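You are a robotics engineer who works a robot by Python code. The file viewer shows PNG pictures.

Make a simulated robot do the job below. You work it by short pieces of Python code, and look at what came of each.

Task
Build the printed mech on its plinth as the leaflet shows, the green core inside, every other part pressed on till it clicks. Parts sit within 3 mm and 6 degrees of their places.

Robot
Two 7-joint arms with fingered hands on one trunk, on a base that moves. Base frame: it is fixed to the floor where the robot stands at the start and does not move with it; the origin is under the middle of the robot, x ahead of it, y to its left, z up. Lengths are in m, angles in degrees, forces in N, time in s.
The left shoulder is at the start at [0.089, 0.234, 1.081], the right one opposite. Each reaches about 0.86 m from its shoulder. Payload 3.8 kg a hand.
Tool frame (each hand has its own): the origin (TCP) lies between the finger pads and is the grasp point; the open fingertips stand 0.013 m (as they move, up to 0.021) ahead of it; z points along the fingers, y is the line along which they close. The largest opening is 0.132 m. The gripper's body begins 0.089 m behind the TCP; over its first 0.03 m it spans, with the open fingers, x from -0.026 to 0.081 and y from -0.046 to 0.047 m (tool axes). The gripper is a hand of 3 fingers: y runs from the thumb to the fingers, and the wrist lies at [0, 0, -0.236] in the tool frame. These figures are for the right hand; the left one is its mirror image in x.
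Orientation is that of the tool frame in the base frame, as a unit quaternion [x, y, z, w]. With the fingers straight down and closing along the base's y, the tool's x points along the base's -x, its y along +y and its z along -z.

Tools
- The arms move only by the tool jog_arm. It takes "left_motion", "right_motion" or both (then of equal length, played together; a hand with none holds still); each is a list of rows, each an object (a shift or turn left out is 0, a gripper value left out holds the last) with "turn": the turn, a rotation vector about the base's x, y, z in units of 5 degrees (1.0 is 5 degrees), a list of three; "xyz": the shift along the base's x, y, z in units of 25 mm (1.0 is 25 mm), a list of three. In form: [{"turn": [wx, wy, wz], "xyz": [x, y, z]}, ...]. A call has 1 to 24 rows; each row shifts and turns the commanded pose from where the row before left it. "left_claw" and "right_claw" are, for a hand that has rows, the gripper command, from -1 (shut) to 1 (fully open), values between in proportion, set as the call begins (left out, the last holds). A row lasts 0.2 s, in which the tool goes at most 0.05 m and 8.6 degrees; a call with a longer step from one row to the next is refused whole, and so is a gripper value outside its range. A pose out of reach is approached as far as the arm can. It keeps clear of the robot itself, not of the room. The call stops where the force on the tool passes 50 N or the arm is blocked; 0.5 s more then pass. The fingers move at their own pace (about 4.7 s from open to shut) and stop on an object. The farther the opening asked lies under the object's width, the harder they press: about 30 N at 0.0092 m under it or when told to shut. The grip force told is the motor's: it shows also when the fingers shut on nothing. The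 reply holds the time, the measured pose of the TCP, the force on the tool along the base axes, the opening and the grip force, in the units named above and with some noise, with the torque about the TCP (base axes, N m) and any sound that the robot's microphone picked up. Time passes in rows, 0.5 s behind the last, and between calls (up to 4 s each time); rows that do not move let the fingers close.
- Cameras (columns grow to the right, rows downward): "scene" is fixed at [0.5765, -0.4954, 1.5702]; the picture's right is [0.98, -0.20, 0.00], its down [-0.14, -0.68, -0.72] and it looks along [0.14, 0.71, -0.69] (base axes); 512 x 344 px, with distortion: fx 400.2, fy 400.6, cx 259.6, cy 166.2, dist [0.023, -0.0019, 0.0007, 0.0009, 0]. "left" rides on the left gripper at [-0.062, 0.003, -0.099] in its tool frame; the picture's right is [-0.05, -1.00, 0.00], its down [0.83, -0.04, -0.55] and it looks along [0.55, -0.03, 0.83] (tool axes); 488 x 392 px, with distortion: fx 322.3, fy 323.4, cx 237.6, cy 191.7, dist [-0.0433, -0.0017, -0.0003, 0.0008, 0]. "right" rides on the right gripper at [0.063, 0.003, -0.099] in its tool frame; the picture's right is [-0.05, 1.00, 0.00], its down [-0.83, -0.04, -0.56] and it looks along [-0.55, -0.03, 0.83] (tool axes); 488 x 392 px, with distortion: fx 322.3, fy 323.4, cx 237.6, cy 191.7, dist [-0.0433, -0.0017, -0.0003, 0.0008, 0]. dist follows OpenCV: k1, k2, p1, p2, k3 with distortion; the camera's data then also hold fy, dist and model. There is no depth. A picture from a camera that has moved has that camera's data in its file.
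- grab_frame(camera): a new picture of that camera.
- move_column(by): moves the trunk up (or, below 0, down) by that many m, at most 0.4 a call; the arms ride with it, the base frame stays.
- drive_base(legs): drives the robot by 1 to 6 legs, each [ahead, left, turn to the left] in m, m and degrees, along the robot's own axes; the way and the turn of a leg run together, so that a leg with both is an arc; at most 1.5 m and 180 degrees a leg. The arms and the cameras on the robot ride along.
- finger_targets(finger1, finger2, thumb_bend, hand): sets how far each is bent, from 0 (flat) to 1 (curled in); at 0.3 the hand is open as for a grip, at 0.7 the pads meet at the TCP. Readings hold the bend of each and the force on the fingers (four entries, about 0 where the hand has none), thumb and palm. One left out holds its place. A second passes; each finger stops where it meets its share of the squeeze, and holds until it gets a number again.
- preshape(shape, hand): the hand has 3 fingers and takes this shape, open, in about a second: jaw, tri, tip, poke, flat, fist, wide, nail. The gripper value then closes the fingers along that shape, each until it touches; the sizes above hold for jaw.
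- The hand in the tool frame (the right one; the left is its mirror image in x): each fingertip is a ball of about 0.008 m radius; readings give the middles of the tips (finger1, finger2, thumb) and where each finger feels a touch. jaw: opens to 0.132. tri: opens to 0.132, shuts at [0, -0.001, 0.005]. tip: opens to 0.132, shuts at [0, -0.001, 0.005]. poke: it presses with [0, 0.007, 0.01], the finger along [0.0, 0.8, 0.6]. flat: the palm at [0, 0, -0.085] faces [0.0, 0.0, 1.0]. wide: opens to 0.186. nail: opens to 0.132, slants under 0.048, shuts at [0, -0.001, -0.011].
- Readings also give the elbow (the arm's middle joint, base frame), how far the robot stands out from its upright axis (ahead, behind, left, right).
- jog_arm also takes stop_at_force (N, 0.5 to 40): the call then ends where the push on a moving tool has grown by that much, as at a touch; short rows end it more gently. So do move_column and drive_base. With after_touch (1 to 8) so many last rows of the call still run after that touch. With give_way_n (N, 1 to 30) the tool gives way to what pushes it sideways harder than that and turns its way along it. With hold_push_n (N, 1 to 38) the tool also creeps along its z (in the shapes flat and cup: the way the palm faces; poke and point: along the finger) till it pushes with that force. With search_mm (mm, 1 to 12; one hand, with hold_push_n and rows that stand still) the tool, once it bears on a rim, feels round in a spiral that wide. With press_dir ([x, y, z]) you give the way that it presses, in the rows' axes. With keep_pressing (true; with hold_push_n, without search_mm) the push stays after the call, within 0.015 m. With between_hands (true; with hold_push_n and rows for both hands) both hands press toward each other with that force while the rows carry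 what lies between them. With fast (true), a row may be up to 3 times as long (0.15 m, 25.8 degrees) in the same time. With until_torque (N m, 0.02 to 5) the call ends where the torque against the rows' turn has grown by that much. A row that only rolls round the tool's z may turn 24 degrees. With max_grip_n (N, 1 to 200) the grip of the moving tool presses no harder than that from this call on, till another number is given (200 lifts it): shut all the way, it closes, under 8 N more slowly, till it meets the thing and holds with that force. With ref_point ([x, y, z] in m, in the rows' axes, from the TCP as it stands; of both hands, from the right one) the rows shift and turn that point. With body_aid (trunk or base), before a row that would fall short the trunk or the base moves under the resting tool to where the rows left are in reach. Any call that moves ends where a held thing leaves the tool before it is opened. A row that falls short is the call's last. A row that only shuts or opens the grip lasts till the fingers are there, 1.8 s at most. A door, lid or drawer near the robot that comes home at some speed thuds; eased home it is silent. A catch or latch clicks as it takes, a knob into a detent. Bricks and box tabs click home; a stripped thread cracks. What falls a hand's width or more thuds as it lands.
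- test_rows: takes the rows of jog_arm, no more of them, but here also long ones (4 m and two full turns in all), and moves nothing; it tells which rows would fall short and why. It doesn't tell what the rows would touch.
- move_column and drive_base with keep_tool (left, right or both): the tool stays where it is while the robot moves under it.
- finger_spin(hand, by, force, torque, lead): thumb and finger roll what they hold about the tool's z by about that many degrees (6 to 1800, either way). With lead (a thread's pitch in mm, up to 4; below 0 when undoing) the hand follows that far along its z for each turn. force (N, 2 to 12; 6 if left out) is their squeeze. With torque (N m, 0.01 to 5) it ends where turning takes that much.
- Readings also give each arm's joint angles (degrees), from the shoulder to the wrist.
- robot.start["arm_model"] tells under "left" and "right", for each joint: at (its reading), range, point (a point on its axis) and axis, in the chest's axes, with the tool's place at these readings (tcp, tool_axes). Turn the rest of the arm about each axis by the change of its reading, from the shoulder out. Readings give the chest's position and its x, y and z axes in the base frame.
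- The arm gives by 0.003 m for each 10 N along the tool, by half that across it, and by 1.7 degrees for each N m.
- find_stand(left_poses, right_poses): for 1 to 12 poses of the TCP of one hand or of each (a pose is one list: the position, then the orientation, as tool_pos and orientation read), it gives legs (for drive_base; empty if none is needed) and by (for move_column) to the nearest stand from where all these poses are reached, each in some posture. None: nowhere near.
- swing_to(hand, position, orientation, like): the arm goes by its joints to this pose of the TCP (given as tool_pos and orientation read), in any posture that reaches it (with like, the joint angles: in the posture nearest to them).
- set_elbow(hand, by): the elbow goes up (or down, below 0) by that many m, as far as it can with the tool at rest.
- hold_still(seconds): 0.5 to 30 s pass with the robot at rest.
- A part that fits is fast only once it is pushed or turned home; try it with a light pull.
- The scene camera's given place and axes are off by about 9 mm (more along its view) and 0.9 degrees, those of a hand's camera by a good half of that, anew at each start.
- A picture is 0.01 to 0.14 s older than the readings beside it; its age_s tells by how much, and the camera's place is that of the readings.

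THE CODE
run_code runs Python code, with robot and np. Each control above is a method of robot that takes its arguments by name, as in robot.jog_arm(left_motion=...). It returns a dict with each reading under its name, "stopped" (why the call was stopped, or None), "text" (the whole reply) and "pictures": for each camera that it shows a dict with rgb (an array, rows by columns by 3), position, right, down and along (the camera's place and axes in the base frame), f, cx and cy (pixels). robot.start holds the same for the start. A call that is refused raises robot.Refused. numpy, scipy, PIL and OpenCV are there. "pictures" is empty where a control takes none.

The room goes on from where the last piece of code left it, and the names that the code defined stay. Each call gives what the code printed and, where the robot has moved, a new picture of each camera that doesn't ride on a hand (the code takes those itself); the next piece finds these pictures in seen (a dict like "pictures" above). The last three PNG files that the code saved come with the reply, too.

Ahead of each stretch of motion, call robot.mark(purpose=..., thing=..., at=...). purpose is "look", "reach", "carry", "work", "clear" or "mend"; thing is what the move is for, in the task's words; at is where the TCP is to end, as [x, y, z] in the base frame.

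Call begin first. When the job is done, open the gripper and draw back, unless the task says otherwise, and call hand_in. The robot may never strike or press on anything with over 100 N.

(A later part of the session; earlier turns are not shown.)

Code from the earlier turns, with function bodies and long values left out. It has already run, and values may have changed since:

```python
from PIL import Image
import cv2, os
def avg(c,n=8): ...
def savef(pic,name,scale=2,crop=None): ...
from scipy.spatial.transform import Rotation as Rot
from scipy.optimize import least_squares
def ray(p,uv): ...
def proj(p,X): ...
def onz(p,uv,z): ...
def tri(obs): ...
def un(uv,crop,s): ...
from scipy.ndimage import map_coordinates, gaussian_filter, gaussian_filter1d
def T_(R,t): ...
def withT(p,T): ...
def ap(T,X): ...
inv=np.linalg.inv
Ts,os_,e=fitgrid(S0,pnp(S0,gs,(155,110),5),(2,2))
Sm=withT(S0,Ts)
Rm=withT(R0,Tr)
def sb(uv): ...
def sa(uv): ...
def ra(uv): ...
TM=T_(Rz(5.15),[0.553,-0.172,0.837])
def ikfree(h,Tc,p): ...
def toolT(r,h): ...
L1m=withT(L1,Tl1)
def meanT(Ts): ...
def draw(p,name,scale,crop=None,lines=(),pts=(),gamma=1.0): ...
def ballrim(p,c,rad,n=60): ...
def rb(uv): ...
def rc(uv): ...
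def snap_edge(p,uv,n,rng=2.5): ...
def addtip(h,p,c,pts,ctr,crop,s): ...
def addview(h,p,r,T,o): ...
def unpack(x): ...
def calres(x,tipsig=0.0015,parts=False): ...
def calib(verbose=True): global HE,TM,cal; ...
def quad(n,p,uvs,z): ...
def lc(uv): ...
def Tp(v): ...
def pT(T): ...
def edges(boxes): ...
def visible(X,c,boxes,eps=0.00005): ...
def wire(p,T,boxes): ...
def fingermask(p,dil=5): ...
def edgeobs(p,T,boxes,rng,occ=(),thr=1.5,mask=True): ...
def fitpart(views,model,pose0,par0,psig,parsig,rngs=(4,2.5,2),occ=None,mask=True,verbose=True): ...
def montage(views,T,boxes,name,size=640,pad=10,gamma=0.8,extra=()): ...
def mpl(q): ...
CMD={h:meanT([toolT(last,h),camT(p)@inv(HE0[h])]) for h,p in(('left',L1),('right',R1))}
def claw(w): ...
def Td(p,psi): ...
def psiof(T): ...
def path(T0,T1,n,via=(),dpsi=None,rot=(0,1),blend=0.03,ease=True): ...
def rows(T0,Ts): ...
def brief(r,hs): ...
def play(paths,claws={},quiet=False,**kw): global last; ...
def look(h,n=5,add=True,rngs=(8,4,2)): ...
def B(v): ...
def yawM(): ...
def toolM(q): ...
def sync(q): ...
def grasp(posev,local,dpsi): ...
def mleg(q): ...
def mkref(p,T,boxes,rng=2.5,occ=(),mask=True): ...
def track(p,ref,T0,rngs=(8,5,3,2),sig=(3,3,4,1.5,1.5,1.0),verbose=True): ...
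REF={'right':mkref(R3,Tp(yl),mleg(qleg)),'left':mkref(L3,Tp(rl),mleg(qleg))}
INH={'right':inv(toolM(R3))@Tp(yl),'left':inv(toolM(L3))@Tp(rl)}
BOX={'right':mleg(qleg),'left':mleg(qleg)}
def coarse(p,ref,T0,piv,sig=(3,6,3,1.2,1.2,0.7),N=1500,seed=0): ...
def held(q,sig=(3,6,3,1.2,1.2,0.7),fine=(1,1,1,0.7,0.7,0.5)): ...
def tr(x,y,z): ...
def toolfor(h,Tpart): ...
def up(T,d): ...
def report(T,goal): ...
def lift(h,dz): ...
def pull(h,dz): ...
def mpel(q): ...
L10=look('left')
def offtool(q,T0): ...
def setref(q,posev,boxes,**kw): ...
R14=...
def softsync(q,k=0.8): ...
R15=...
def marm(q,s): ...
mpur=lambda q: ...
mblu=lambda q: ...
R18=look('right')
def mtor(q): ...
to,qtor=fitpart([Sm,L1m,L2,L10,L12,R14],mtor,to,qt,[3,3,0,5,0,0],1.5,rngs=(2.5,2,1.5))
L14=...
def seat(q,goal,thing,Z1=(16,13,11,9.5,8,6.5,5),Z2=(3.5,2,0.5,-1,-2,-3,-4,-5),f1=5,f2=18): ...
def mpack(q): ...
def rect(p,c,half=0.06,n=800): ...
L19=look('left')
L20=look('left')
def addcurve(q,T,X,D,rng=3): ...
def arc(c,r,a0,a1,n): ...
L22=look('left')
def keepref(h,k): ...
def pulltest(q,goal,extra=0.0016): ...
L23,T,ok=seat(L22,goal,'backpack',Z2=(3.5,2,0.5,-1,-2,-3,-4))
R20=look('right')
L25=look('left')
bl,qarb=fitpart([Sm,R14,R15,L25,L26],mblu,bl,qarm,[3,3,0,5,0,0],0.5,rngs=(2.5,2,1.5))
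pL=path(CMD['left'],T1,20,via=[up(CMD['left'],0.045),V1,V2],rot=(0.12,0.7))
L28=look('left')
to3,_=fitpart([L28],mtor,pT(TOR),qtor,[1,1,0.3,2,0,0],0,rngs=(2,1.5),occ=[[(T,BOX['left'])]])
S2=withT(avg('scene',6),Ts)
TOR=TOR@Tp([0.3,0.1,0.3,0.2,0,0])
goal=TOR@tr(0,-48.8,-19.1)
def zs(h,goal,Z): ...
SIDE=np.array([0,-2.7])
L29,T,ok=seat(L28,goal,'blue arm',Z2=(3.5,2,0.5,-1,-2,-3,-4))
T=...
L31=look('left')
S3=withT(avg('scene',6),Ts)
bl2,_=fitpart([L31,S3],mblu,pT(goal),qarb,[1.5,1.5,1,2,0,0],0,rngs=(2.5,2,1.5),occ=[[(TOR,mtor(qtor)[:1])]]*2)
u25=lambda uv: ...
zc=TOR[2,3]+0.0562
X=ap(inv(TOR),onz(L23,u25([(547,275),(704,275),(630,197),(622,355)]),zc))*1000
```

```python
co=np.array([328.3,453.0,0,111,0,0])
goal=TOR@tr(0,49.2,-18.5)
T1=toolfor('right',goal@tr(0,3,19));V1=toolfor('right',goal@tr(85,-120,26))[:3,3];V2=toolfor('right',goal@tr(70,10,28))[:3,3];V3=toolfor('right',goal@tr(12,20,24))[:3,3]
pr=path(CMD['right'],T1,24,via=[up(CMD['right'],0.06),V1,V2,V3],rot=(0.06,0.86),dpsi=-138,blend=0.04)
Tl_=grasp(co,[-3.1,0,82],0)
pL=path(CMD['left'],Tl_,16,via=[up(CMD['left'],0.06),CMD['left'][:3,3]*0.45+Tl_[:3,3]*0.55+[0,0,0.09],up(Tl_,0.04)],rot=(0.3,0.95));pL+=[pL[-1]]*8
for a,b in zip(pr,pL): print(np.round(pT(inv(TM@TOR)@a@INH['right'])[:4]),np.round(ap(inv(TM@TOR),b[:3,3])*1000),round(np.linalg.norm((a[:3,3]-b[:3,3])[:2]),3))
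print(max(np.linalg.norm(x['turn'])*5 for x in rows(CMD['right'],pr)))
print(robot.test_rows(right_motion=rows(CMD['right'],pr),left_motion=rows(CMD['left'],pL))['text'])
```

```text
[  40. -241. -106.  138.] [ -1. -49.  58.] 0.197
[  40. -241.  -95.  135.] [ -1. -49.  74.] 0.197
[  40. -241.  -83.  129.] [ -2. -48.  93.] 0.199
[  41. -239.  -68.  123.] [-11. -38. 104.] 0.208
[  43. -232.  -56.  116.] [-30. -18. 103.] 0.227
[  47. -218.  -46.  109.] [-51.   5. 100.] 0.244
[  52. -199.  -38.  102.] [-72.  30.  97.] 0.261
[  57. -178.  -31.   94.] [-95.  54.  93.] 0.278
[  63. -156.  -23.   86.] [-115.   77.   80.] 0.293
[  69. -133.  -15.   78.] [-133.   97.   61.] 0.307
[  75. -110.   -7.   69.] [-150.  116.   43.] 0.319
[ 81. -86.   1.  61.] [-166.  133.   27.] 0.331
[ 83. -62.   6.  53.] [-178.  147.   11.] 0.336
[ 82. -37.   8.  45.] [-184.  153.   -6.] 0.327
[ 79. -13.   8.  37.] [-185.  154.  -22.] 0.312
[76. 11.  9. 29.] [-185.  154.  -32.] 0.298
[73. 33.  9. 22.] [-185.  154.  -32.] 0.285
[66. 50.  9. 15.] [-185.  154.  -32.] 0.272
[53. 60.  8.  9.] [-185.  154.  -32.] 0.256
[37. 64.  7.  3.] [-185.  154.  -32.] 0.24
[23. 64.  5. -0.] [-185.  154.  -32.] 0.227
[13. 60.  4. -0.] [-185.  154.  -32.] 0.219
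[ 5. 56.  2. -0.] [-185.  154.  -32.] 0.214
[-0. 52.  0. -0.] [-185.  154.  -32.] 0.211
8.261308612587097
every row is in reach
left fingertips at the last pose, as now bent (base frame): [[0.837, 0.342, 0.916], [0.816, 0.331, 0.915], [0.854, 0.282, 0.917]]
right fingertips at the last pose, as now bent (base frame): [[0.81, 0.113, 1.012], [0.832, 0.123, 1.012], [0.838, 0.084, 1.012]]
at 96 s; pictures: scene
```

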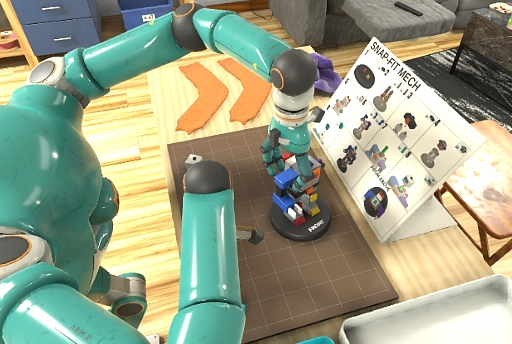

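```python
V1=toolfor('right',goal@tr(100,-125,30))[:3,3];V2=toolfor('right',goal@tr(76,10,30))[:3,3]
pr=path(CMD['right'],T1,24,via=[up(CMD['right'],0.06),V1,V2,V3],rot=(0.06,0.86),dpsi=-138,blend=0.04)
assert 'every row' in robot.test_rows(right_motion=rows(CMD['right'],pr),left_motion=rows(CMD['left'],pL))['text']
robot.mark(purpose='carry',thing='purple arm',at=toolfor('right',goal)[:3,3].tolist())
play({'right':pr,'left':pL})
R22=look('right');L32=look('left');calib(False)
T=held(R22,sig=(1.5,1.5,1.5,.5,.5,.4));report(T@tr(0,-10,52.3),goal@tr(0,-10,52.3))
to4,_=fitpart([R22],mtor,pT(TOR),qtor,[1,1,0.3,2,0,0],0,rngs=(2,1.5),occ=[[(T,BOX['right'])]]);report(Tp(to4),TOR)
draw(R22,'a.png',2.5,lines=wire(R22,T,BOX['right'])+wire(R22,TOR,mtor(qtor)),gamma=0.8)
def cyl(T,r=7,h=44): return [ap(T,arc((0,0,z),r,0,360,40)[0]) for z in(0,h)]
draw(L32,'b.png',2.5,lines=cyl(Tp(co)))
```

```text
right pos [0.8289 0.1002 1.0154] err mm [-1.5  1.3 -1.7] rot err [0.04 0.05 0.11] psi 115.9
  F [-0.4, 0.7, -0.6] M [0.02, 0.04, 0.0] open 0.0238 grip 29.6 [15.0, 13.7, 0.0, 0.1, 28.8, 0.0] 
  tips [[0.0121, 0.0198, 0.0042], [-0.0125, 0.0197, 0.0048], [0.0001, -0.0191, 0.0039]] q [133.4, 26.3, -76.2, 39.4, -77.5, 102.9, 108.0]
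left pos [0.841  0.3089 0.9222] err mm [ 1.3 -1.2  2.2] rot err [-0.03  0.11 -0.08] psi 116.1
  F [0.5, 0.2, 0.6] M [0.02, -0.01, 0.04] open 0.0442 grip 0.1 [0.0, 0.0, 0.0, 0.1, 0.0, 0.0] 
  tips [[-0.0126, 0.0302, 0.0052], [0.011, 0.0298, 0.0054], [0.0003, -0.031, 0.0033]] q [122.0, 57.1, -85.1, 68.8, -76.5, 90.4, -25.7]
t 101.2 stopped None {'right_touch': [[0.0115, 0.0151, 0.0035], [-0.0121, 0.0159, 0.0051], [-0.0002, -0.0127, 0.0043]], "left joints allow a turn about the tool's z of": [140.0, -200.0], "right joints allow a turn about the tool's z of": [60.0, -280.0], 'stops so far': 1}
right grid n 39 rms 0.04 d deg [-0.02 -0.14 -0.07] mm [ 0.6  0.5 -0.7]
left grid n 100 rms 0.09 d deg [ 0.08  0.05 -0.01] mm [0.  0.2 1.4]
track n 66 med 0.26 d deg [-0.05  0.2   0.02] mm [-0.04 -0.14  0.24]
  part in mat [298.69 243.2  114.36 -68.81  -0.17   0.76] grip point [ 0.6  0.9 59. ] up in tool [0.1 1. ]
  part vs goal [-0.71  3.01 18.38  0.44 -0.17  0.76]
n [111] med 0.26 pose [250.29 223.33 115.12 -69.09   0.     0.  ] par [18.8 26.8 50.7 24.7 19.4 24.4 46.6 10.2 48.  26.3 33.2 38.9  6.1  3.7  8.  41.8 13.8  0.3  6.3 30.9  6.9  4.2 11.8 56.2]
  part vs goal [-0.06 -0.26  0.62  0.16  0.    0.  ]
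at 101 s; pictures: scene, a.png, b.png
```

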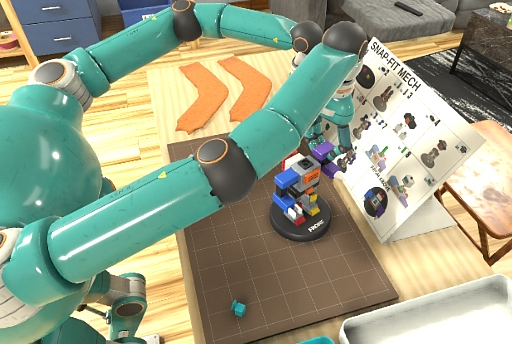

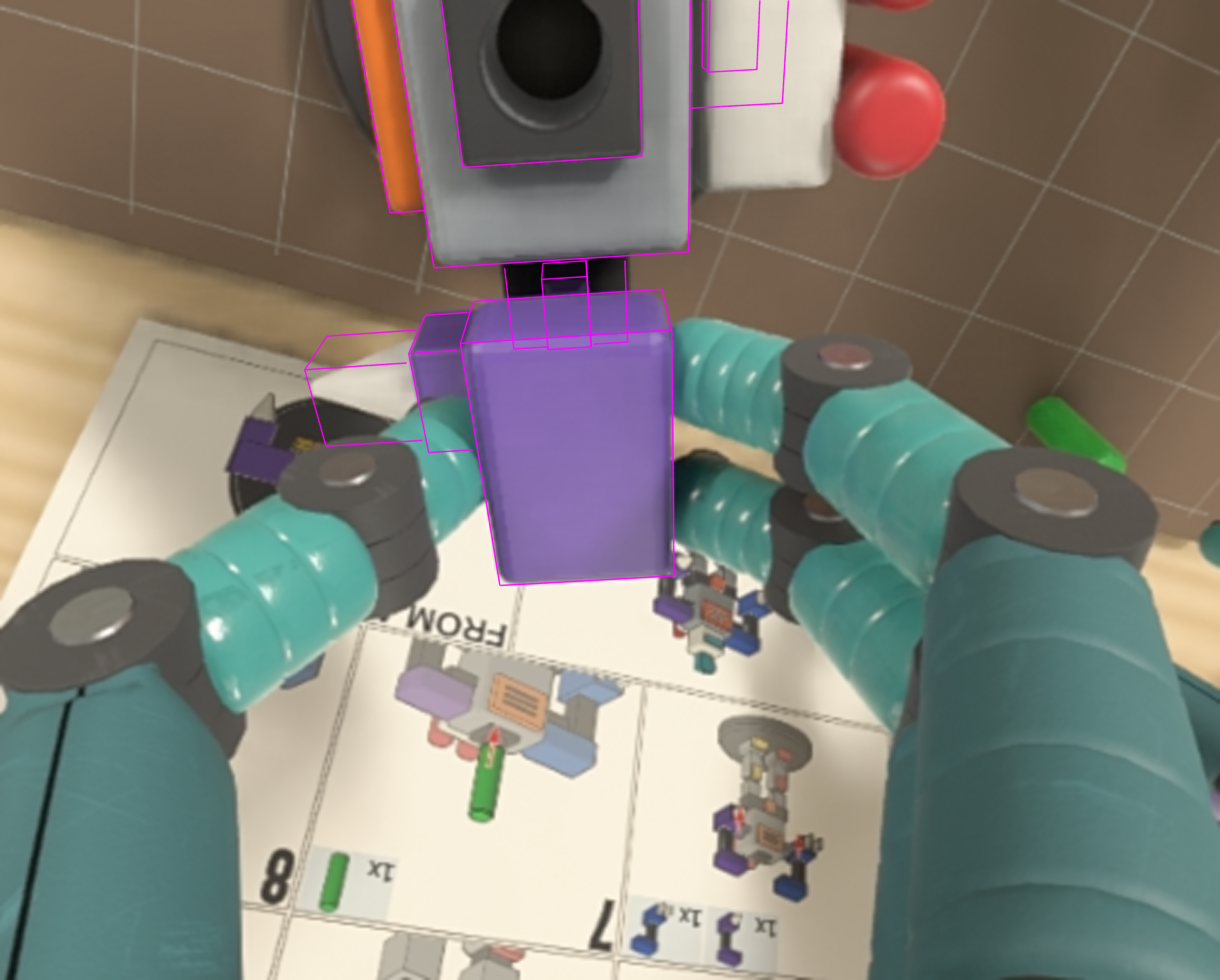

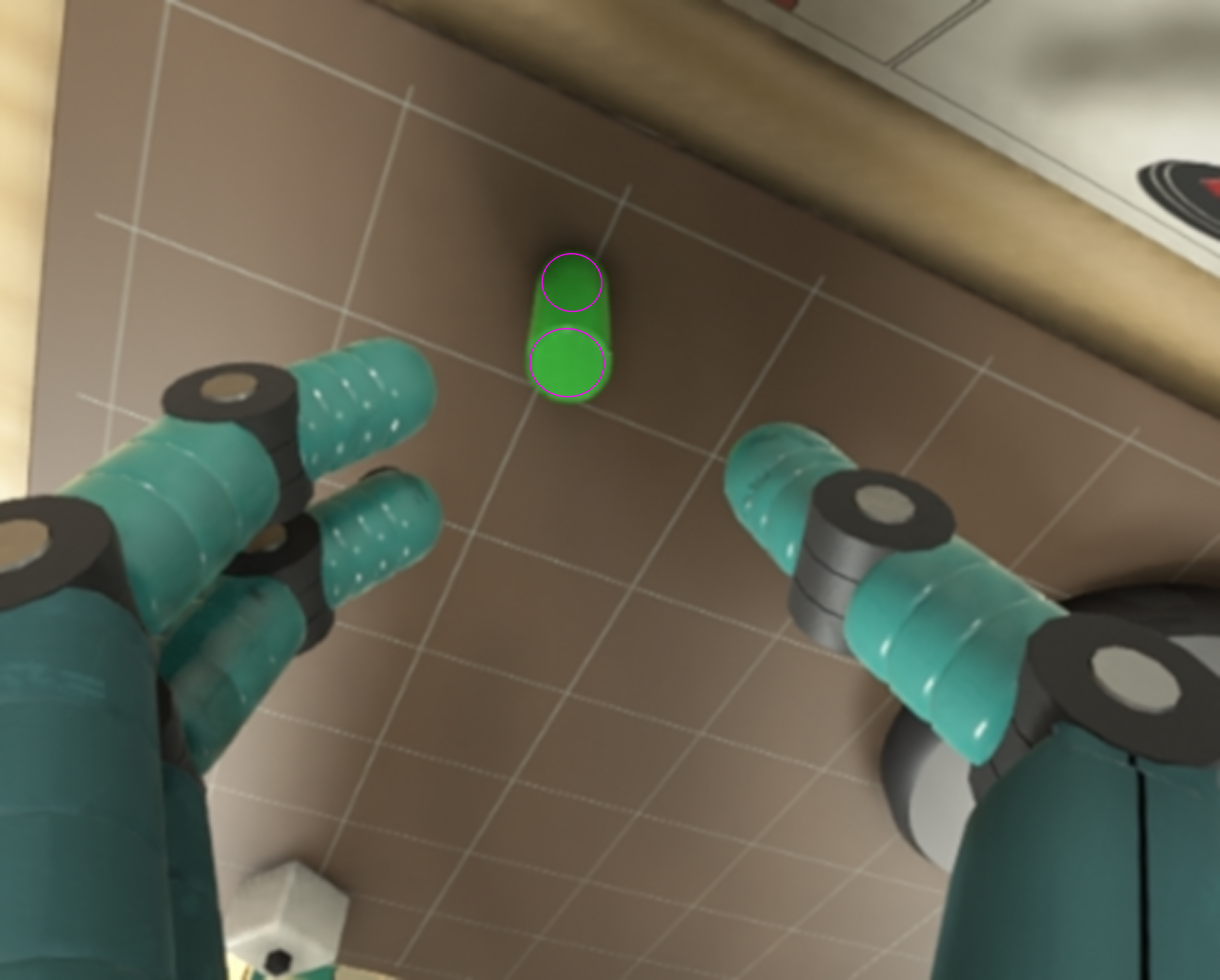

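```python
SIDE=np.array([-0.5,2.8])
goal=TOR@tr(0,49.0,-18.3)
keepref('right',~((REF['right']['X'][:,1]<-0.018)&(REF['right']['X'][:,2]<0.062)))
R23,T,ok=seat(R22,goal,'purple arm',Z2=(3.5,2,0.5,-1,-2,-3,-4));print(ok)
if ok: R24,T,f=pulltest(R23,goal,0.002);print(f)
draw(R23,'a.png',2.5,lines=wire(R23,goal,BOX['right'])+wire(R23,TOR,mtor(qtor)),gamma=0.8)
```

```text
right pos [0.827  0.0988 1.0059] err mm [-0.1  0.8  2.7] rot err [0.15 0.11 0.2 ] psi 115.7
  F [1.4, 1.0, 4.0] M [-0.01, 0.06, -0.01] open 0.024 grip 29.9 [15.6, 13.9, 0.1, 0.1, 29.8, 0.0] 
  tips [[0.0121, 0.0198, 0.0042], [-0.0125, 0.0197, 0.0048], [0.0001, -0.0191, 0.0039]] q [132.2, 27.8, -76.5, 43.7, -77.9, 101.6, 110.7]
t 102.9 stopped None {'right_touch': [[0.0108, 0.0139, 0.004], [-0.0118, 0.0157, 0.0038], [-0.0005, -0.0135, 0.0038]], "right joints allow a turn about the tool's z of": [60.0, -280.0], 'stops so far': 1}
right grid n 36 rms 0.04 d deg [-0.07 -0.16  0.11] mm [ 0.9 -1.1  0.1]
track n 49 med 0.33 d deg [-0.26  0.05  0.18] mm [ 0.04 -0.05  0.2 ]
  part in mat [296.75 241.53 102.99 -69.15  -0.45  -0.03] grip point [ 0.5  0.5 59.1] up in tool [-0.3  1.2]
  part vs goal [-0.62  0.64  6.79  0.1  -0.45 -0.03]
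False
at 103 s; pictures: scene, a.png
```

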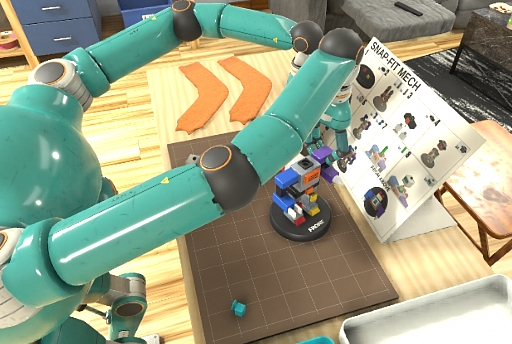

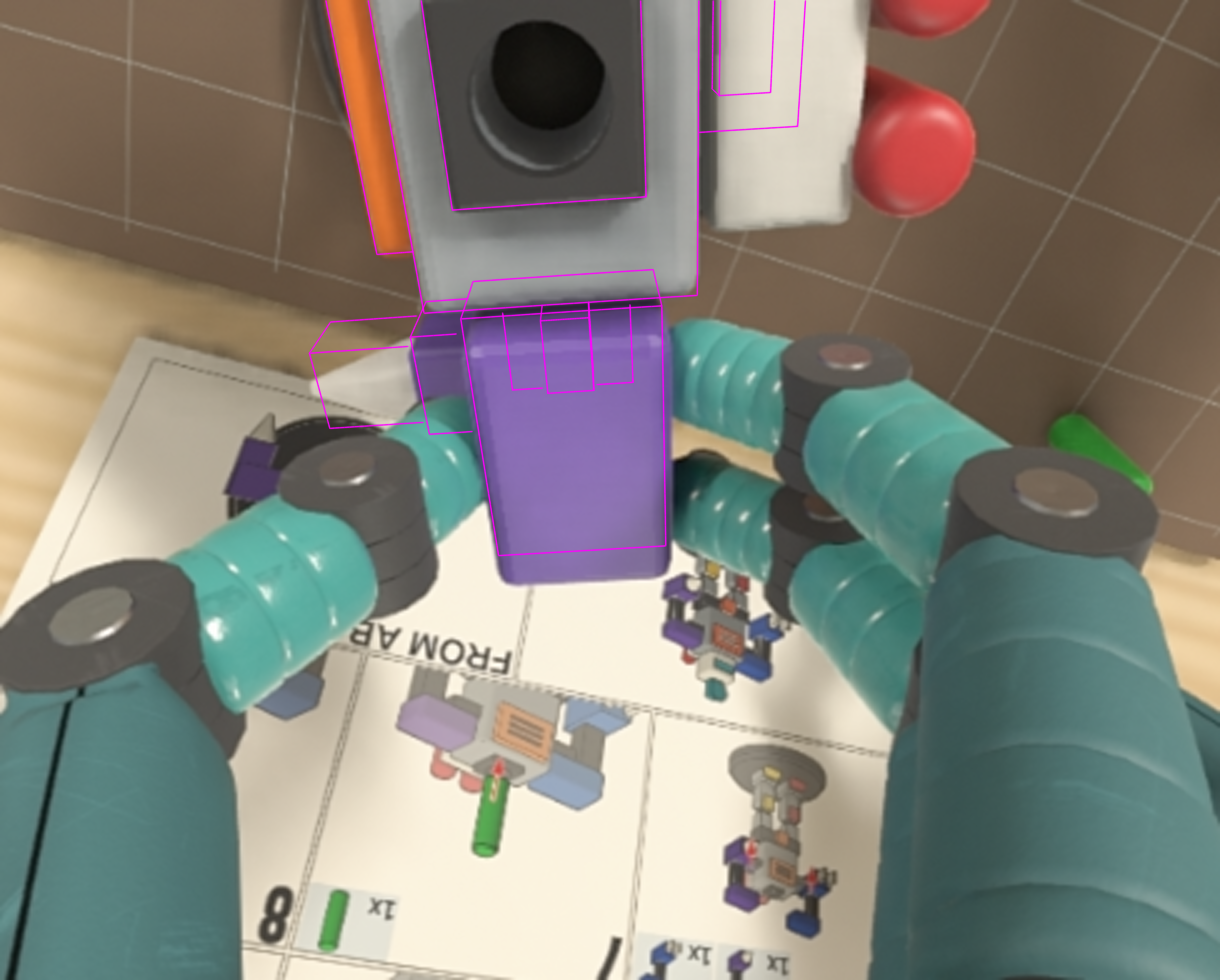

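```python
fw=(TM@TOR)[:3,0]
def shifted(h,d):
    T=CMD[h].copy();T[:3,3]+=d;return T
r=play({'right':[shifted('right',fw*0.0005+[0,0,-z/1000]) for z in (0.5,1.5,3,4.5,6,7,8,9)]},stop_at_force=11)
R24=look('right',add=False);T=held(R24,sig=(1,1,1,.5,.5,.5));report(T@tr(0,-10,52.3),goal@tr(0,-10,52.3))
if 'snap' in str(r.get('heard')) and not r['stopped']:
    R25,T,f=pulltest(R24,goal,0.002);print(f)
draw(R24,'a.png',2.5,lines=wire(R24,goal,BOX['right'])+wire(R24,TOR,mtor(qtor)),gamma=0.8)
```

```text
right pos [0.828  0.0977 0.9976] err mm [0.7 0.2 3.4] rot err [ 0.18 -0.01  0.2 ] psi 115.7
  F [2.0, 1.6, 4.6] M [-0.05, 0.01, 0.03] open 0.0238 grip 29.9 [15.1, 14.3, 0.0, 0.1, 29.0, 0.1] 
  tips [[0.0122, 0.0189, 0.004], [-0.0123, 0.0195, 0.004], [0.0001, -0.0191, 0.0039]] q [131.4, 28.3, -76.6, 45.1, -78.1, 100.7, 111.2]
t 104.7 stopped None {'right_touch': [[0.0113, 0.0153, 0.0037], [-0.0119, 0.0152, 0.0042], [0.0002, -0.0134, 0.0033]], "right joints allow a turn about the tool's z of": [60.0, -280.0], 'heard': 'snap', 'stops so far': 1}
right grid n 31 rms 0.03 d deg [-0.03 -0.19  0.05] mm [ 1.  -0.3 -0.4]
track n 45 med 0.36 d deg [ 0.54  0.   -0.33] mm [-0.22  0.05  0.91]
  part in mat [298.19 241.03  96.01 -69.8    0.85  -0.37] grip point [ 0.7  1.  58.4] up in tool [0.9 1.5]
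  part vs goal [-0.08  1.03 -0.34 -0.55  0.85 -0.37]
right pos [0.8279 0.0985 0.9974] err mm [ 0.6  1.  -2.1] rot err [0.04 0.08 0.2 ] psi 115.7
  F [1.7, -0.2, -1.9] M [-0.04, -0.02, 0.03] open 0.0236 grip 29.9 [14.0, 13.9, 0.0, 0.0, 28.5, 0.0] 
  tips [[0.0122, 0.0189, 0.004], [-0.0123, 0.0195, 0.004], [0.0001, -0.0191, 0.0039]] q [131.6, 28.2, -76.6, 44.9, -78.0, 101.0, 111.2]
t 105.8 stopped None {'left_mean force': [-0.09, -0.04, -0.18], 'right_mean force': [2.05, 0.93, -0.53], 'right_touch': [[0.0111, 0.0144, 0.0037], [-0.0119, 0.0152, 0.004], [-0.0004, -0.013, 0.0045]], "right joints allow a turn about the tool's z of": [60.0, -280.0], 'stops so far': 1}
right grid n 31 rms 0.04 d deg [-0.   -0.2   0.03] mm [ 1.  -0.2 -0.3]
track n 42 med 0.41 d deg [0.05 0.19 0.57] mm [-0.04  0.03  0.1 ]
  part in mat [297.8  240.96  96.36 -68.87   1.03  -0.24] grip point [ 0.3  1.1 58.9] up in tool [1.2 1.2]
  part vs goal [ 0.29  1.42  0.16  0.39  1.03 -0.24]
-0.53
at 106 s; pictures: scene, a.png
```

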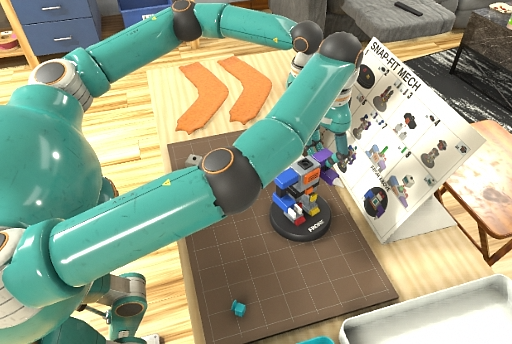

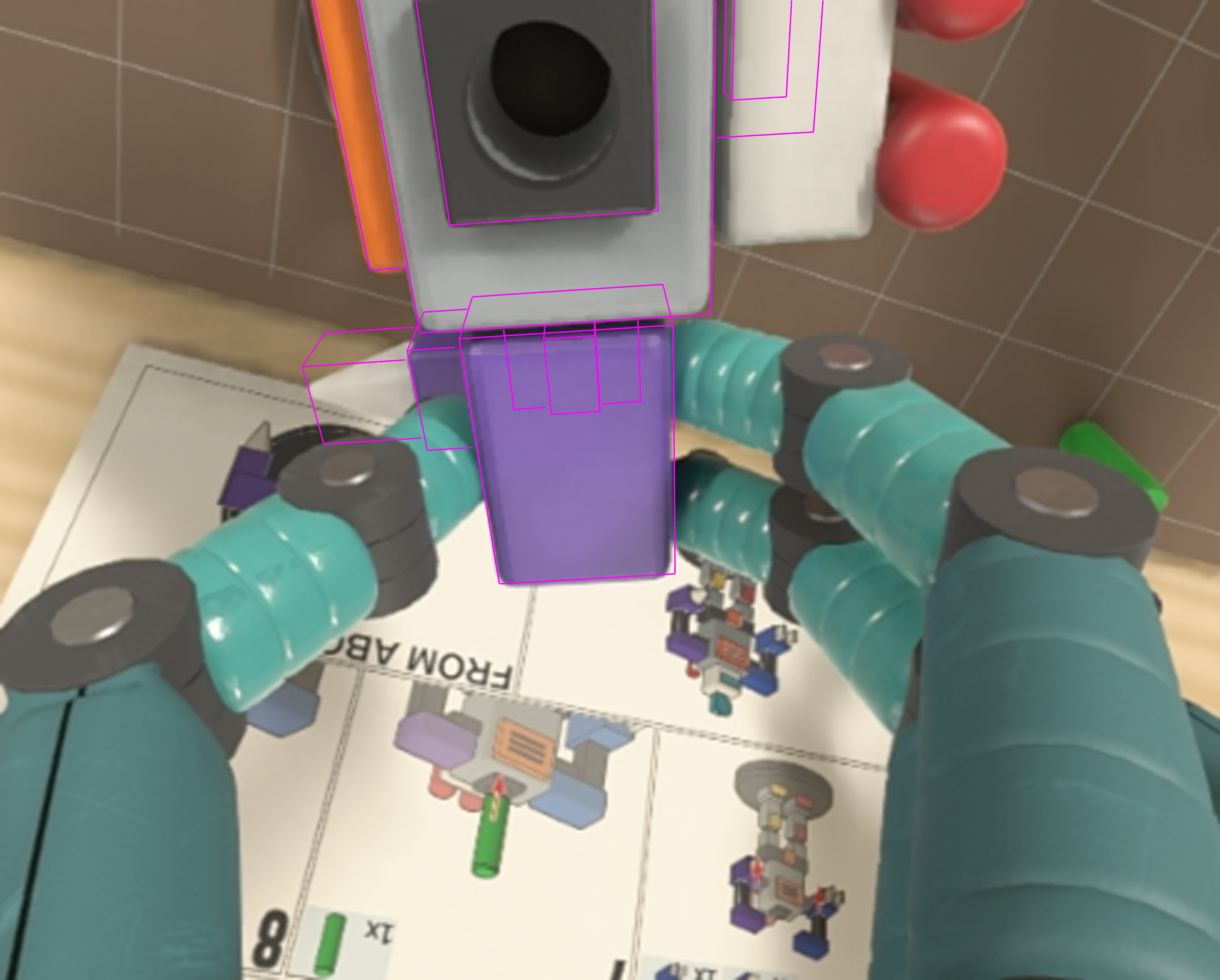

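```python
r=pull('right',0.0015)
if r['right_mean force'][2]<-1.3:
    robot.mark(purpose='clear',thing='purple arm',at=up(CMD['right'],0.04).tolist())
    play({'right':[lift('right',-0.002)]},{'right':claw(0.044)},quiet=True)
def mdish(q):
    a,b,h=q
    return [(-a,a,-b,b,0,h),(a+2,a+4,-9,9,2,22,0)]
quad('dish',R20,u25([(818,40),(908,60),(878,152),(792,134)]),0.017)
di,qdi=fitpart([Sm,Rm,R18,R20,L14],mdish,[60.1,39.7,0,144,0,0],[8,8,17],[3,3,0,8,0,0],1.5,rngs=(2.5,2,1.5),mask=False)
montage([Sm,Rm,R20,L14],Tp(di),mdish(qdi)[:1],'a.png',size=420,pad=12)
def mhead(q):
    a,b,h,p,ph=q
    return [(-a,a,-b,b,0,h),(-p,p,-p,p,h,ph)]
print(tri([(Sm,sa((195,503))),(L1m,lc((637,962))),(L19,u25((449,738))),(L20,u25((424,881))),(L10,u25((1058,146)))]))
def mhead(q):
    a,b,h,p,ph,px=q
    return [(-a,a,-b,b,0,h),(px-p,px+p,-p,p,h,ph)]
he,qhe=fitpart([Sm,L1m,L10,L19,L20,L25,R14],mhead,[45,456,0,146.5,0,0],[16.5,16.5,26,3.3,33,0],[3,3,0,8,0,0],1.5,rngs=(3,2.5,2,1.5))
montage([Sm,L1m,L10,L20],Tp(he),mhead(qhe),'b.png',size=420,pad=6)
```

```text
right pos [0.8282 0.0986 0.9978] err mm [ 0.9  1.1 -3.2] rot err [ 0.01  0.19 -0.02] psi 115.4
  F [-1.2, -0.9, -6.0] M [-0.06, -0.02, 0.03] open 0.0234 grip 30.2 [13.5, 13.7, 0.0, 0.0, 27.2, 0.0] 
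  tips [[0.0118, 0.0199, 0.0037], [-0.0118, 0.0197, 0.0054], [0.0001, -0.0191, 0.0039]] q [131.7, 28.0, -76.6, 44.6, -78.0, 101.1, 111.0]
t 106.9 stopped None {'left_mean force': [-0.1, -0.21, 0.05], 'right_mean force': [-0.49, -0.19, -5.45], 'right_touch': [[0.0117, 0.0142, 0.0043], [-0.0116, 0.0145, 0.0042], [-0.001, -0.0129, 0.0041]], "right joints allow a turn about the tool's z of": [60.0, -280.0], 'stops so far': 1}
dish c [0.0589 0.0384 0.017 ] len [16.0044 15.1623 16.0702 15.1263] ang [-124.5  146.4   55.4  -33.9]
n [12, 14, 45, 59, 22] med 0.13 pose [ 59.84  39.06   0.   143.23   0.     0.  ] par [ 7.8  7.3 19.1]
(array([0.0471, 0.4553, 0.033 ]), [array([-0.1, -0.1]), array([0.3, 0.5]), array([ 0.3, -0.5]), array([-0.1, -0.5]), array([-0.9,  0.3])])
n [17, 49, 103, 81, 91, 65, 51] med 0.36 pose [ 44.31 457.45   0.   146.19   0.     0.  ] par [16.6 16.9 25.7  3.4 34.  -4. ]
at 108 s; pictures: scene, a.png, b.png
```

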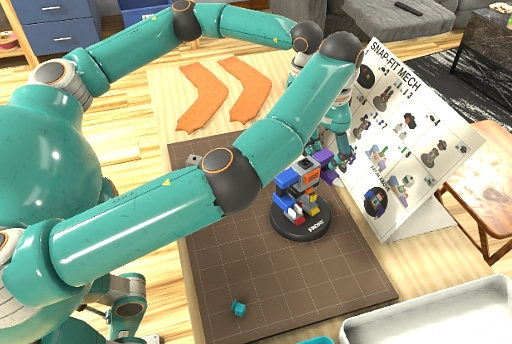

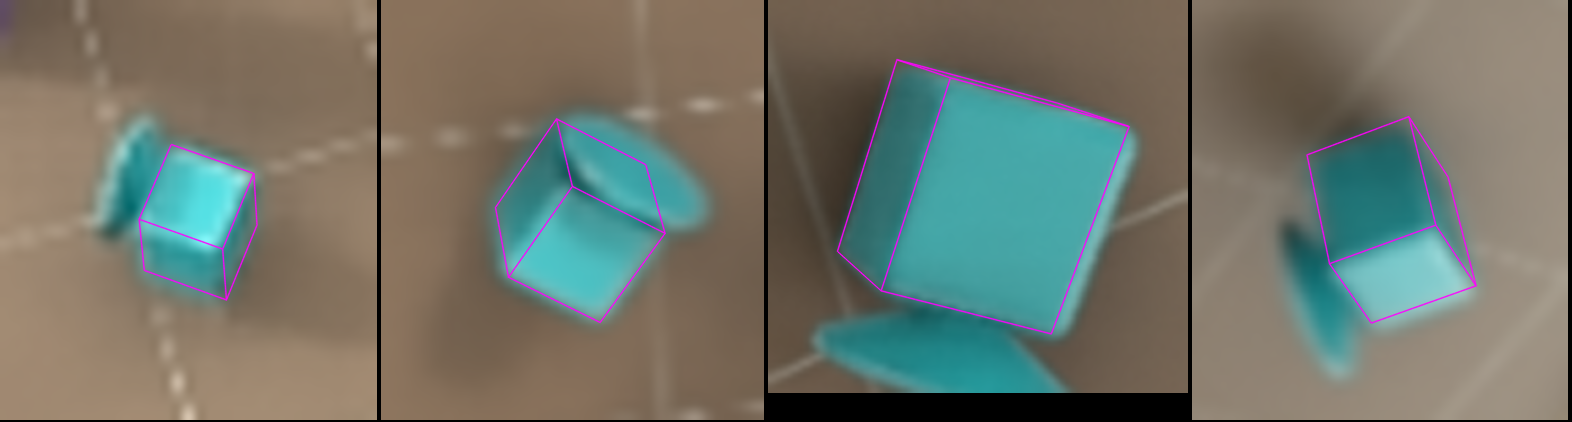

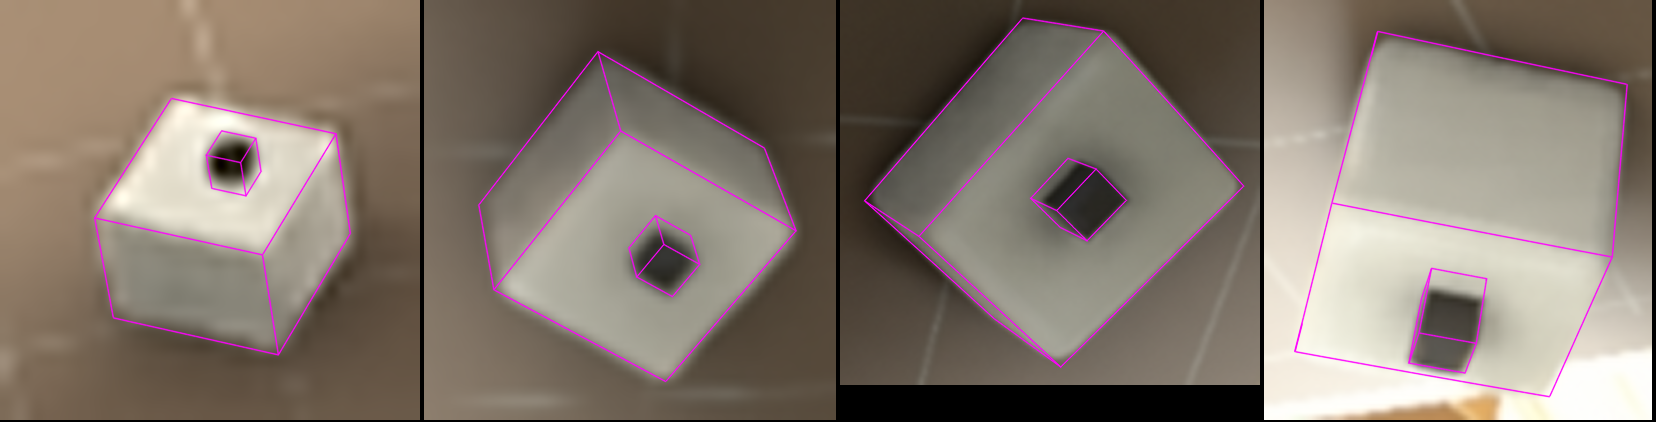

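```python
c=tri([(Sm,sb((269,879))),(Rm,ra((372,466))),(R20,u25((821,174))),(L14,u25((760,748)))]);print(c,ap(inv(Tp(di)),c[0])*1000)
def disc(T,x,z,r):
    a=np.linspace(0,2*np.pi,40);return ap(T,np.c_[x+0*a,r*np.cos(a),z+r*np.sin(a)]/1000)
dc=ap(inv(Tp(di)),c[0])*1000
ims=[]
for p in (Sm,Rm,R20,L14):
    u=proj(p,ap(Tp(di),[0.003,0,0.012]))[0];w=0.024*p['f']/((Tp(di)[:3,3]-p['position'])@p['along']);cr=[int(max(0,u[0]-w)),int(max(0,u[1]-w))];n=int(2*w);cr=(cr[0],cr[1],cr[0]+n,cr[1]+n)
    ims.append(cv2.resize(draw(p,None,400/n,cr,[disc(Tp(di),dc[0],dc[2],10.5)],gamma=0.8),(400,400)))
Image.fromarray(np.concatenate(ims,1)).save('a.png')
def greenedge(p):
    a=np.asarray(p['rgb'],float);return (a[...,1]-0.5*a[...,0]-0.8*a[...,2])/(a.sum(-1)+20)
draw(L32,'b.png',12,(200,92,256,170),lines=cyl(Tp(co),7.5,44))
draw(R24,'c.png',10,(160,0,275,100),lines=[ap(TOR,arc((0,0,z),8.3,0,360,60)[0]) for z in(56.2,27)],gamma=0.6)
```

```text
(array([0.0489, 0.0463, 0.018 ]), [array([ 0.2, -0. ]), array([ 0.3, -0.4]), array([ 0.6, -0.6]), array([0. , 0.2])]) [13.0505  0.769  17.998 ]
at 108 s; pictures: a.png, b.png, c.png
```

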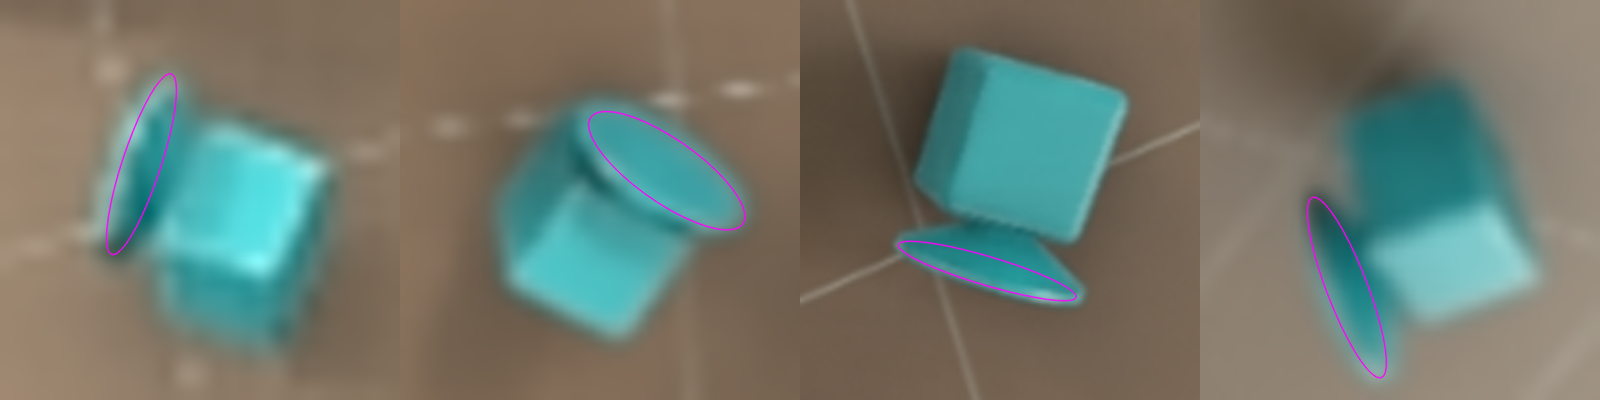

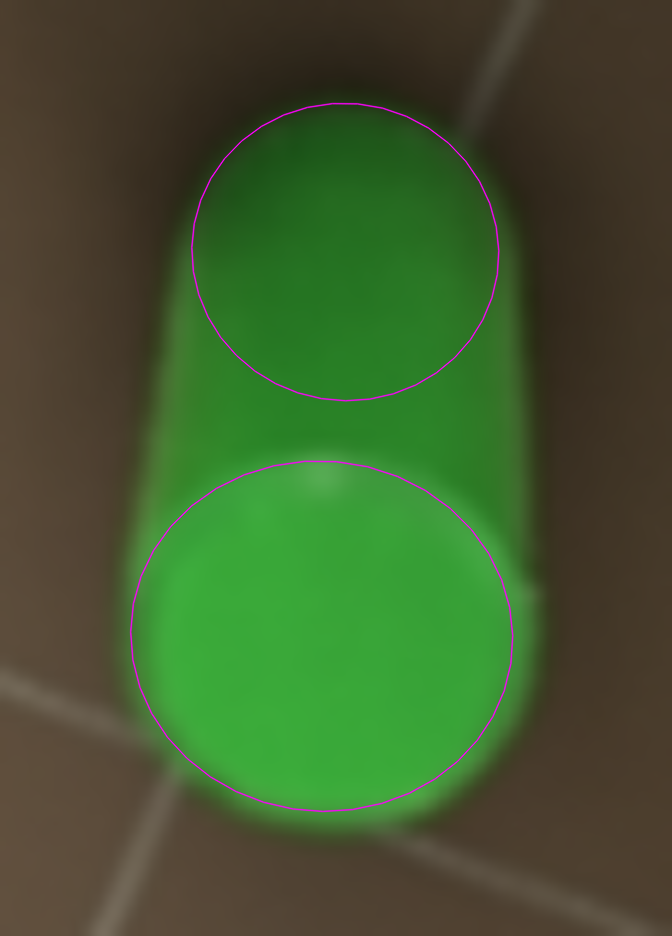

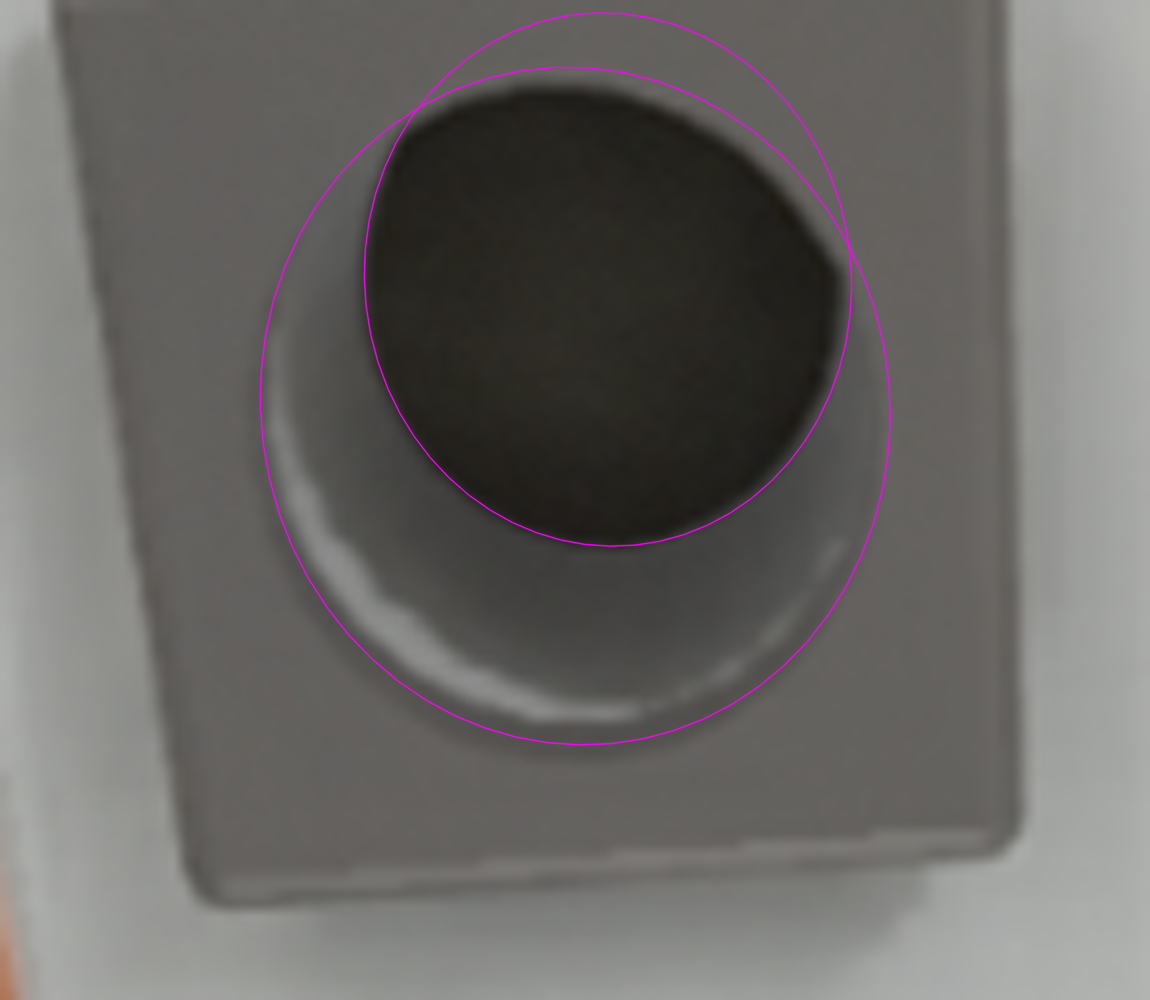

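```python
def contour(p,T,feat,ext=0.035,zc=0.022,fm=3):
    a=feat(p);c=ap(T,[0,0,zc]);u=proj(p,c)[0];w=ext*p['f']/((c-p['position'])@p['along']);h,W=a.shape
    x0,y0,x1,y1=int(max(0,u[0]-w)),int(max(0,u[1]-w)),int(min(W,u[0]+w)),int(min(h,u[1]+w));S=6
    A=cv2.resize(a[y0:y1,x0:x1].astype(np.float32),None,fx=S,fy=S,interpolation=cv2.INTER_LINEAR)
    cs,_=cv2.findContours((A>0.5*np.percentile(A,98)).astype(np.uint8),cv2.RETR_EXTERNAL,cv2.CHAIN_APPROX_NONE);C=max(cs,key=cv2.contourArea)[:,0].astype(float)
    C=gaussian_filter1d(C,6,axis=0,mode='wrap');t=np.roll(C,-4,0)-np.roll(C,4,0);t/=np.linalg.norm(t,axis=1)[:,None]
    st=max(5,len(C)//70);U=un(C[::st],(x0,y0),S);N=np.c_[-t[::st,1],t[::st,0]]
    U=np.array([snap_edge(p,u,n,1.5) for u,n in zip(U,N)])
    r=np.asarray(p['rgb'],float);M=fingermask(p,0)&(r[...,2]>0.68*r[...,1]);M=cv2.dilate(M.astype(np.uint8),np.ones((2*fm+1,2*fm+1)))>0
    k=(U[:,0]>2)&(U[:,1]>2)&(U[:,0]<W-3)&(U[:,1]<h-3);U=U[k]
    return U[~M[np.round(U[:,1]).astype(int),np.round(U[:,0]).astype(int)]]
def cylres(p,U,T,r,h,bv=1.0):
    o=ap(inv(T),p['position'])*1000;d=ray(p,U)@T[:3,:3];D=np.linalg.norm(o-[0,0,h/2]);t=D+np.linspace(-30,30,241)
    X=o+d[:,None,:]*t[None,:,None];a=np.hypot(X[...,0],X[...,1])-(r-bv);b=np.abs(X[...,2]-h/2)-(h/2-bv)
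    sd=np.minimum(np.maximum(a,b),0)+np.hypot(np.maximum(a,0),np.maximum(b,0))-bv
    return sd.min(1)*p['f']/D
def fitcore_rest(views):
    Us=[contour(p,Tp(co),greenedge) for p in views]
    r=least_squares(lambda z:np.concatenate([cylres(p,U,Tp([z[0],z[1],0,0,0,0]),z[2],z[3]) for p,U in zip(views,Us)]),[co[0],co[1],8,44.5],loss='cauchy',f_scale=0.5,diff_step=1e-4)
    print('core',r.x,'med',np.median(np.abs(r.fun)),[len(U) for U in Us]);return r.x
z=fitcore_rest([Sm,R14,R15,L25,L32]);co[:2]=z[:2]
L33=look('left',add=False);softsync(L33)
Tl_=grasp(co,[-3.1,0,43.5],0)@T_(Rot.from_euler('x',-2,degrees=True).as_matrix(),[0,0,0])
print('thumb, finger z',ap(inv(TM)@Tl_,[[0,-0.014,0.004],[0.012,0.013,0.005]])*1000)
Tr_=grasp(di,[2.7,0,60],0)
a=CMD['right'][:3,3];b=Tr_[:3,3];mid=a+(b-a)*0.5;mid[2]=a[2]+0.045
pr=path(CMD['right'],Tr_,19,via=[up(CMD['right'],0.058),mid,up(Tr_,0.04)],rot=(0.25,0.95))
pL=[CMD['left']]*12+path(CMD['left'],Tl_,7,rot=(0,.6))
assert 'every row' in robot.test_rows(right_motion=rows(CMD['right'],pr),left_motion=rows(CMD['left'],pL))['text']
robot.mark(purpose='reach',thing='green core',at=Tl_[:3,3].tolist())
play({'right':pr,'left':pL},{'left':claw(0.028)})
R26=look('right');L34=look('left');calib(False);offtool(L34,Tl_)
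zc_=fitcore_rest([Sm,R14,R15,L25,L32,L34]);co[:2]=zc_[:2]
print('core in tool',ap(inv(toolM(L34))@Tp(co),[0,0,0.039])*1000)
draw(L34,'a.png',2.5,lines=cyl(Tp(co),zc_[2],zc_[3]))
draw(R26,'b.png',2.5,lines=wire(R26,Tp(di),mdish(qdi)[:1])+[disc(Tp(di),13,18,11)])
```

```text
core [328.1307 452.7156   7.92    44.8047] med 0.40963728756443557 [38, 71, 72, 46, 73]
left grid n 99 rms 0.09 d deg [0.07 0.01 0.04] mm [0.  0.1 1.3]
thumb, finger z [[334.0266 437.3565  39.0138]
 [313.1411 458.28    38.9567]]
right pos [ 0.6062 -0.1232  0.8983] err mm [ 0.2 -0.7  0.3] rot err [ 0.2   0.11 -0.03] psi 148.4
  F [0.1, 0.1, 0.9] M [0.02, 0.05, 0.01] open 0.0437 grip 0.1 [0.0, 0.0, 0.1, 0.0, 0.0, 0.0] 
  tips [[0.012, 0.0302, 0.0048], [-0.0118, 0.0294, 0.0048], [-0.0006, -0.0305, 0.0048]] q [111.0, 86.7, -71.9, 130.8, -77.1, 86.7, 101.3]
left pos [0.8415 0.3096 0.8818] err mm [ 2.  -0.2  0.3] rot err [ 0.05 -0.22  0.39] psi 116.6
  F [-0.3, -0.4, -0.1] M [0.04, 0.0, 0.0] open 0.0278 grip 0.0 [0.0, 0.0, 0.0, 0.0, 0.0, 0.0] 
  tips [[-0.0121, 0.0217, 0.0048], [0.012, 0.0218, 0.0042], [0.0002, -0.0225, 0.0034]] q [119.0, 55.4, -86.4, 68.6, -78.9, 87.8, -24.8]
t 112.0 stopped None {"left joints allow a turn about the tool's z of": [140.0, -200.0], "right joints allow a turn about the tool's z of": [70.0, -270.0], 'stops so far': 1}
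right grid n 63 rms 0.08 d deg [ 0.05 -0.07 -0.03] mm [-0.2 -0.7 -0. ]
left grid n 56 rms 0.1 d deg [ 0.11 -0.04 -0.01] mm [-0.9  0.2  0.4]
left off in tool (deg, mm) [ 0.03 -0.33 -0.31 -1.79 -0.17  0.05]
core [328.1424 452.6897   7.9821  44.5848] med 0.32164147984399305 [38, 71, 72, 46, 73, 74]
core in tool [1.6266 2.5421 4.5191]
at 112 s; pictures: scene, a.png, b.png
```

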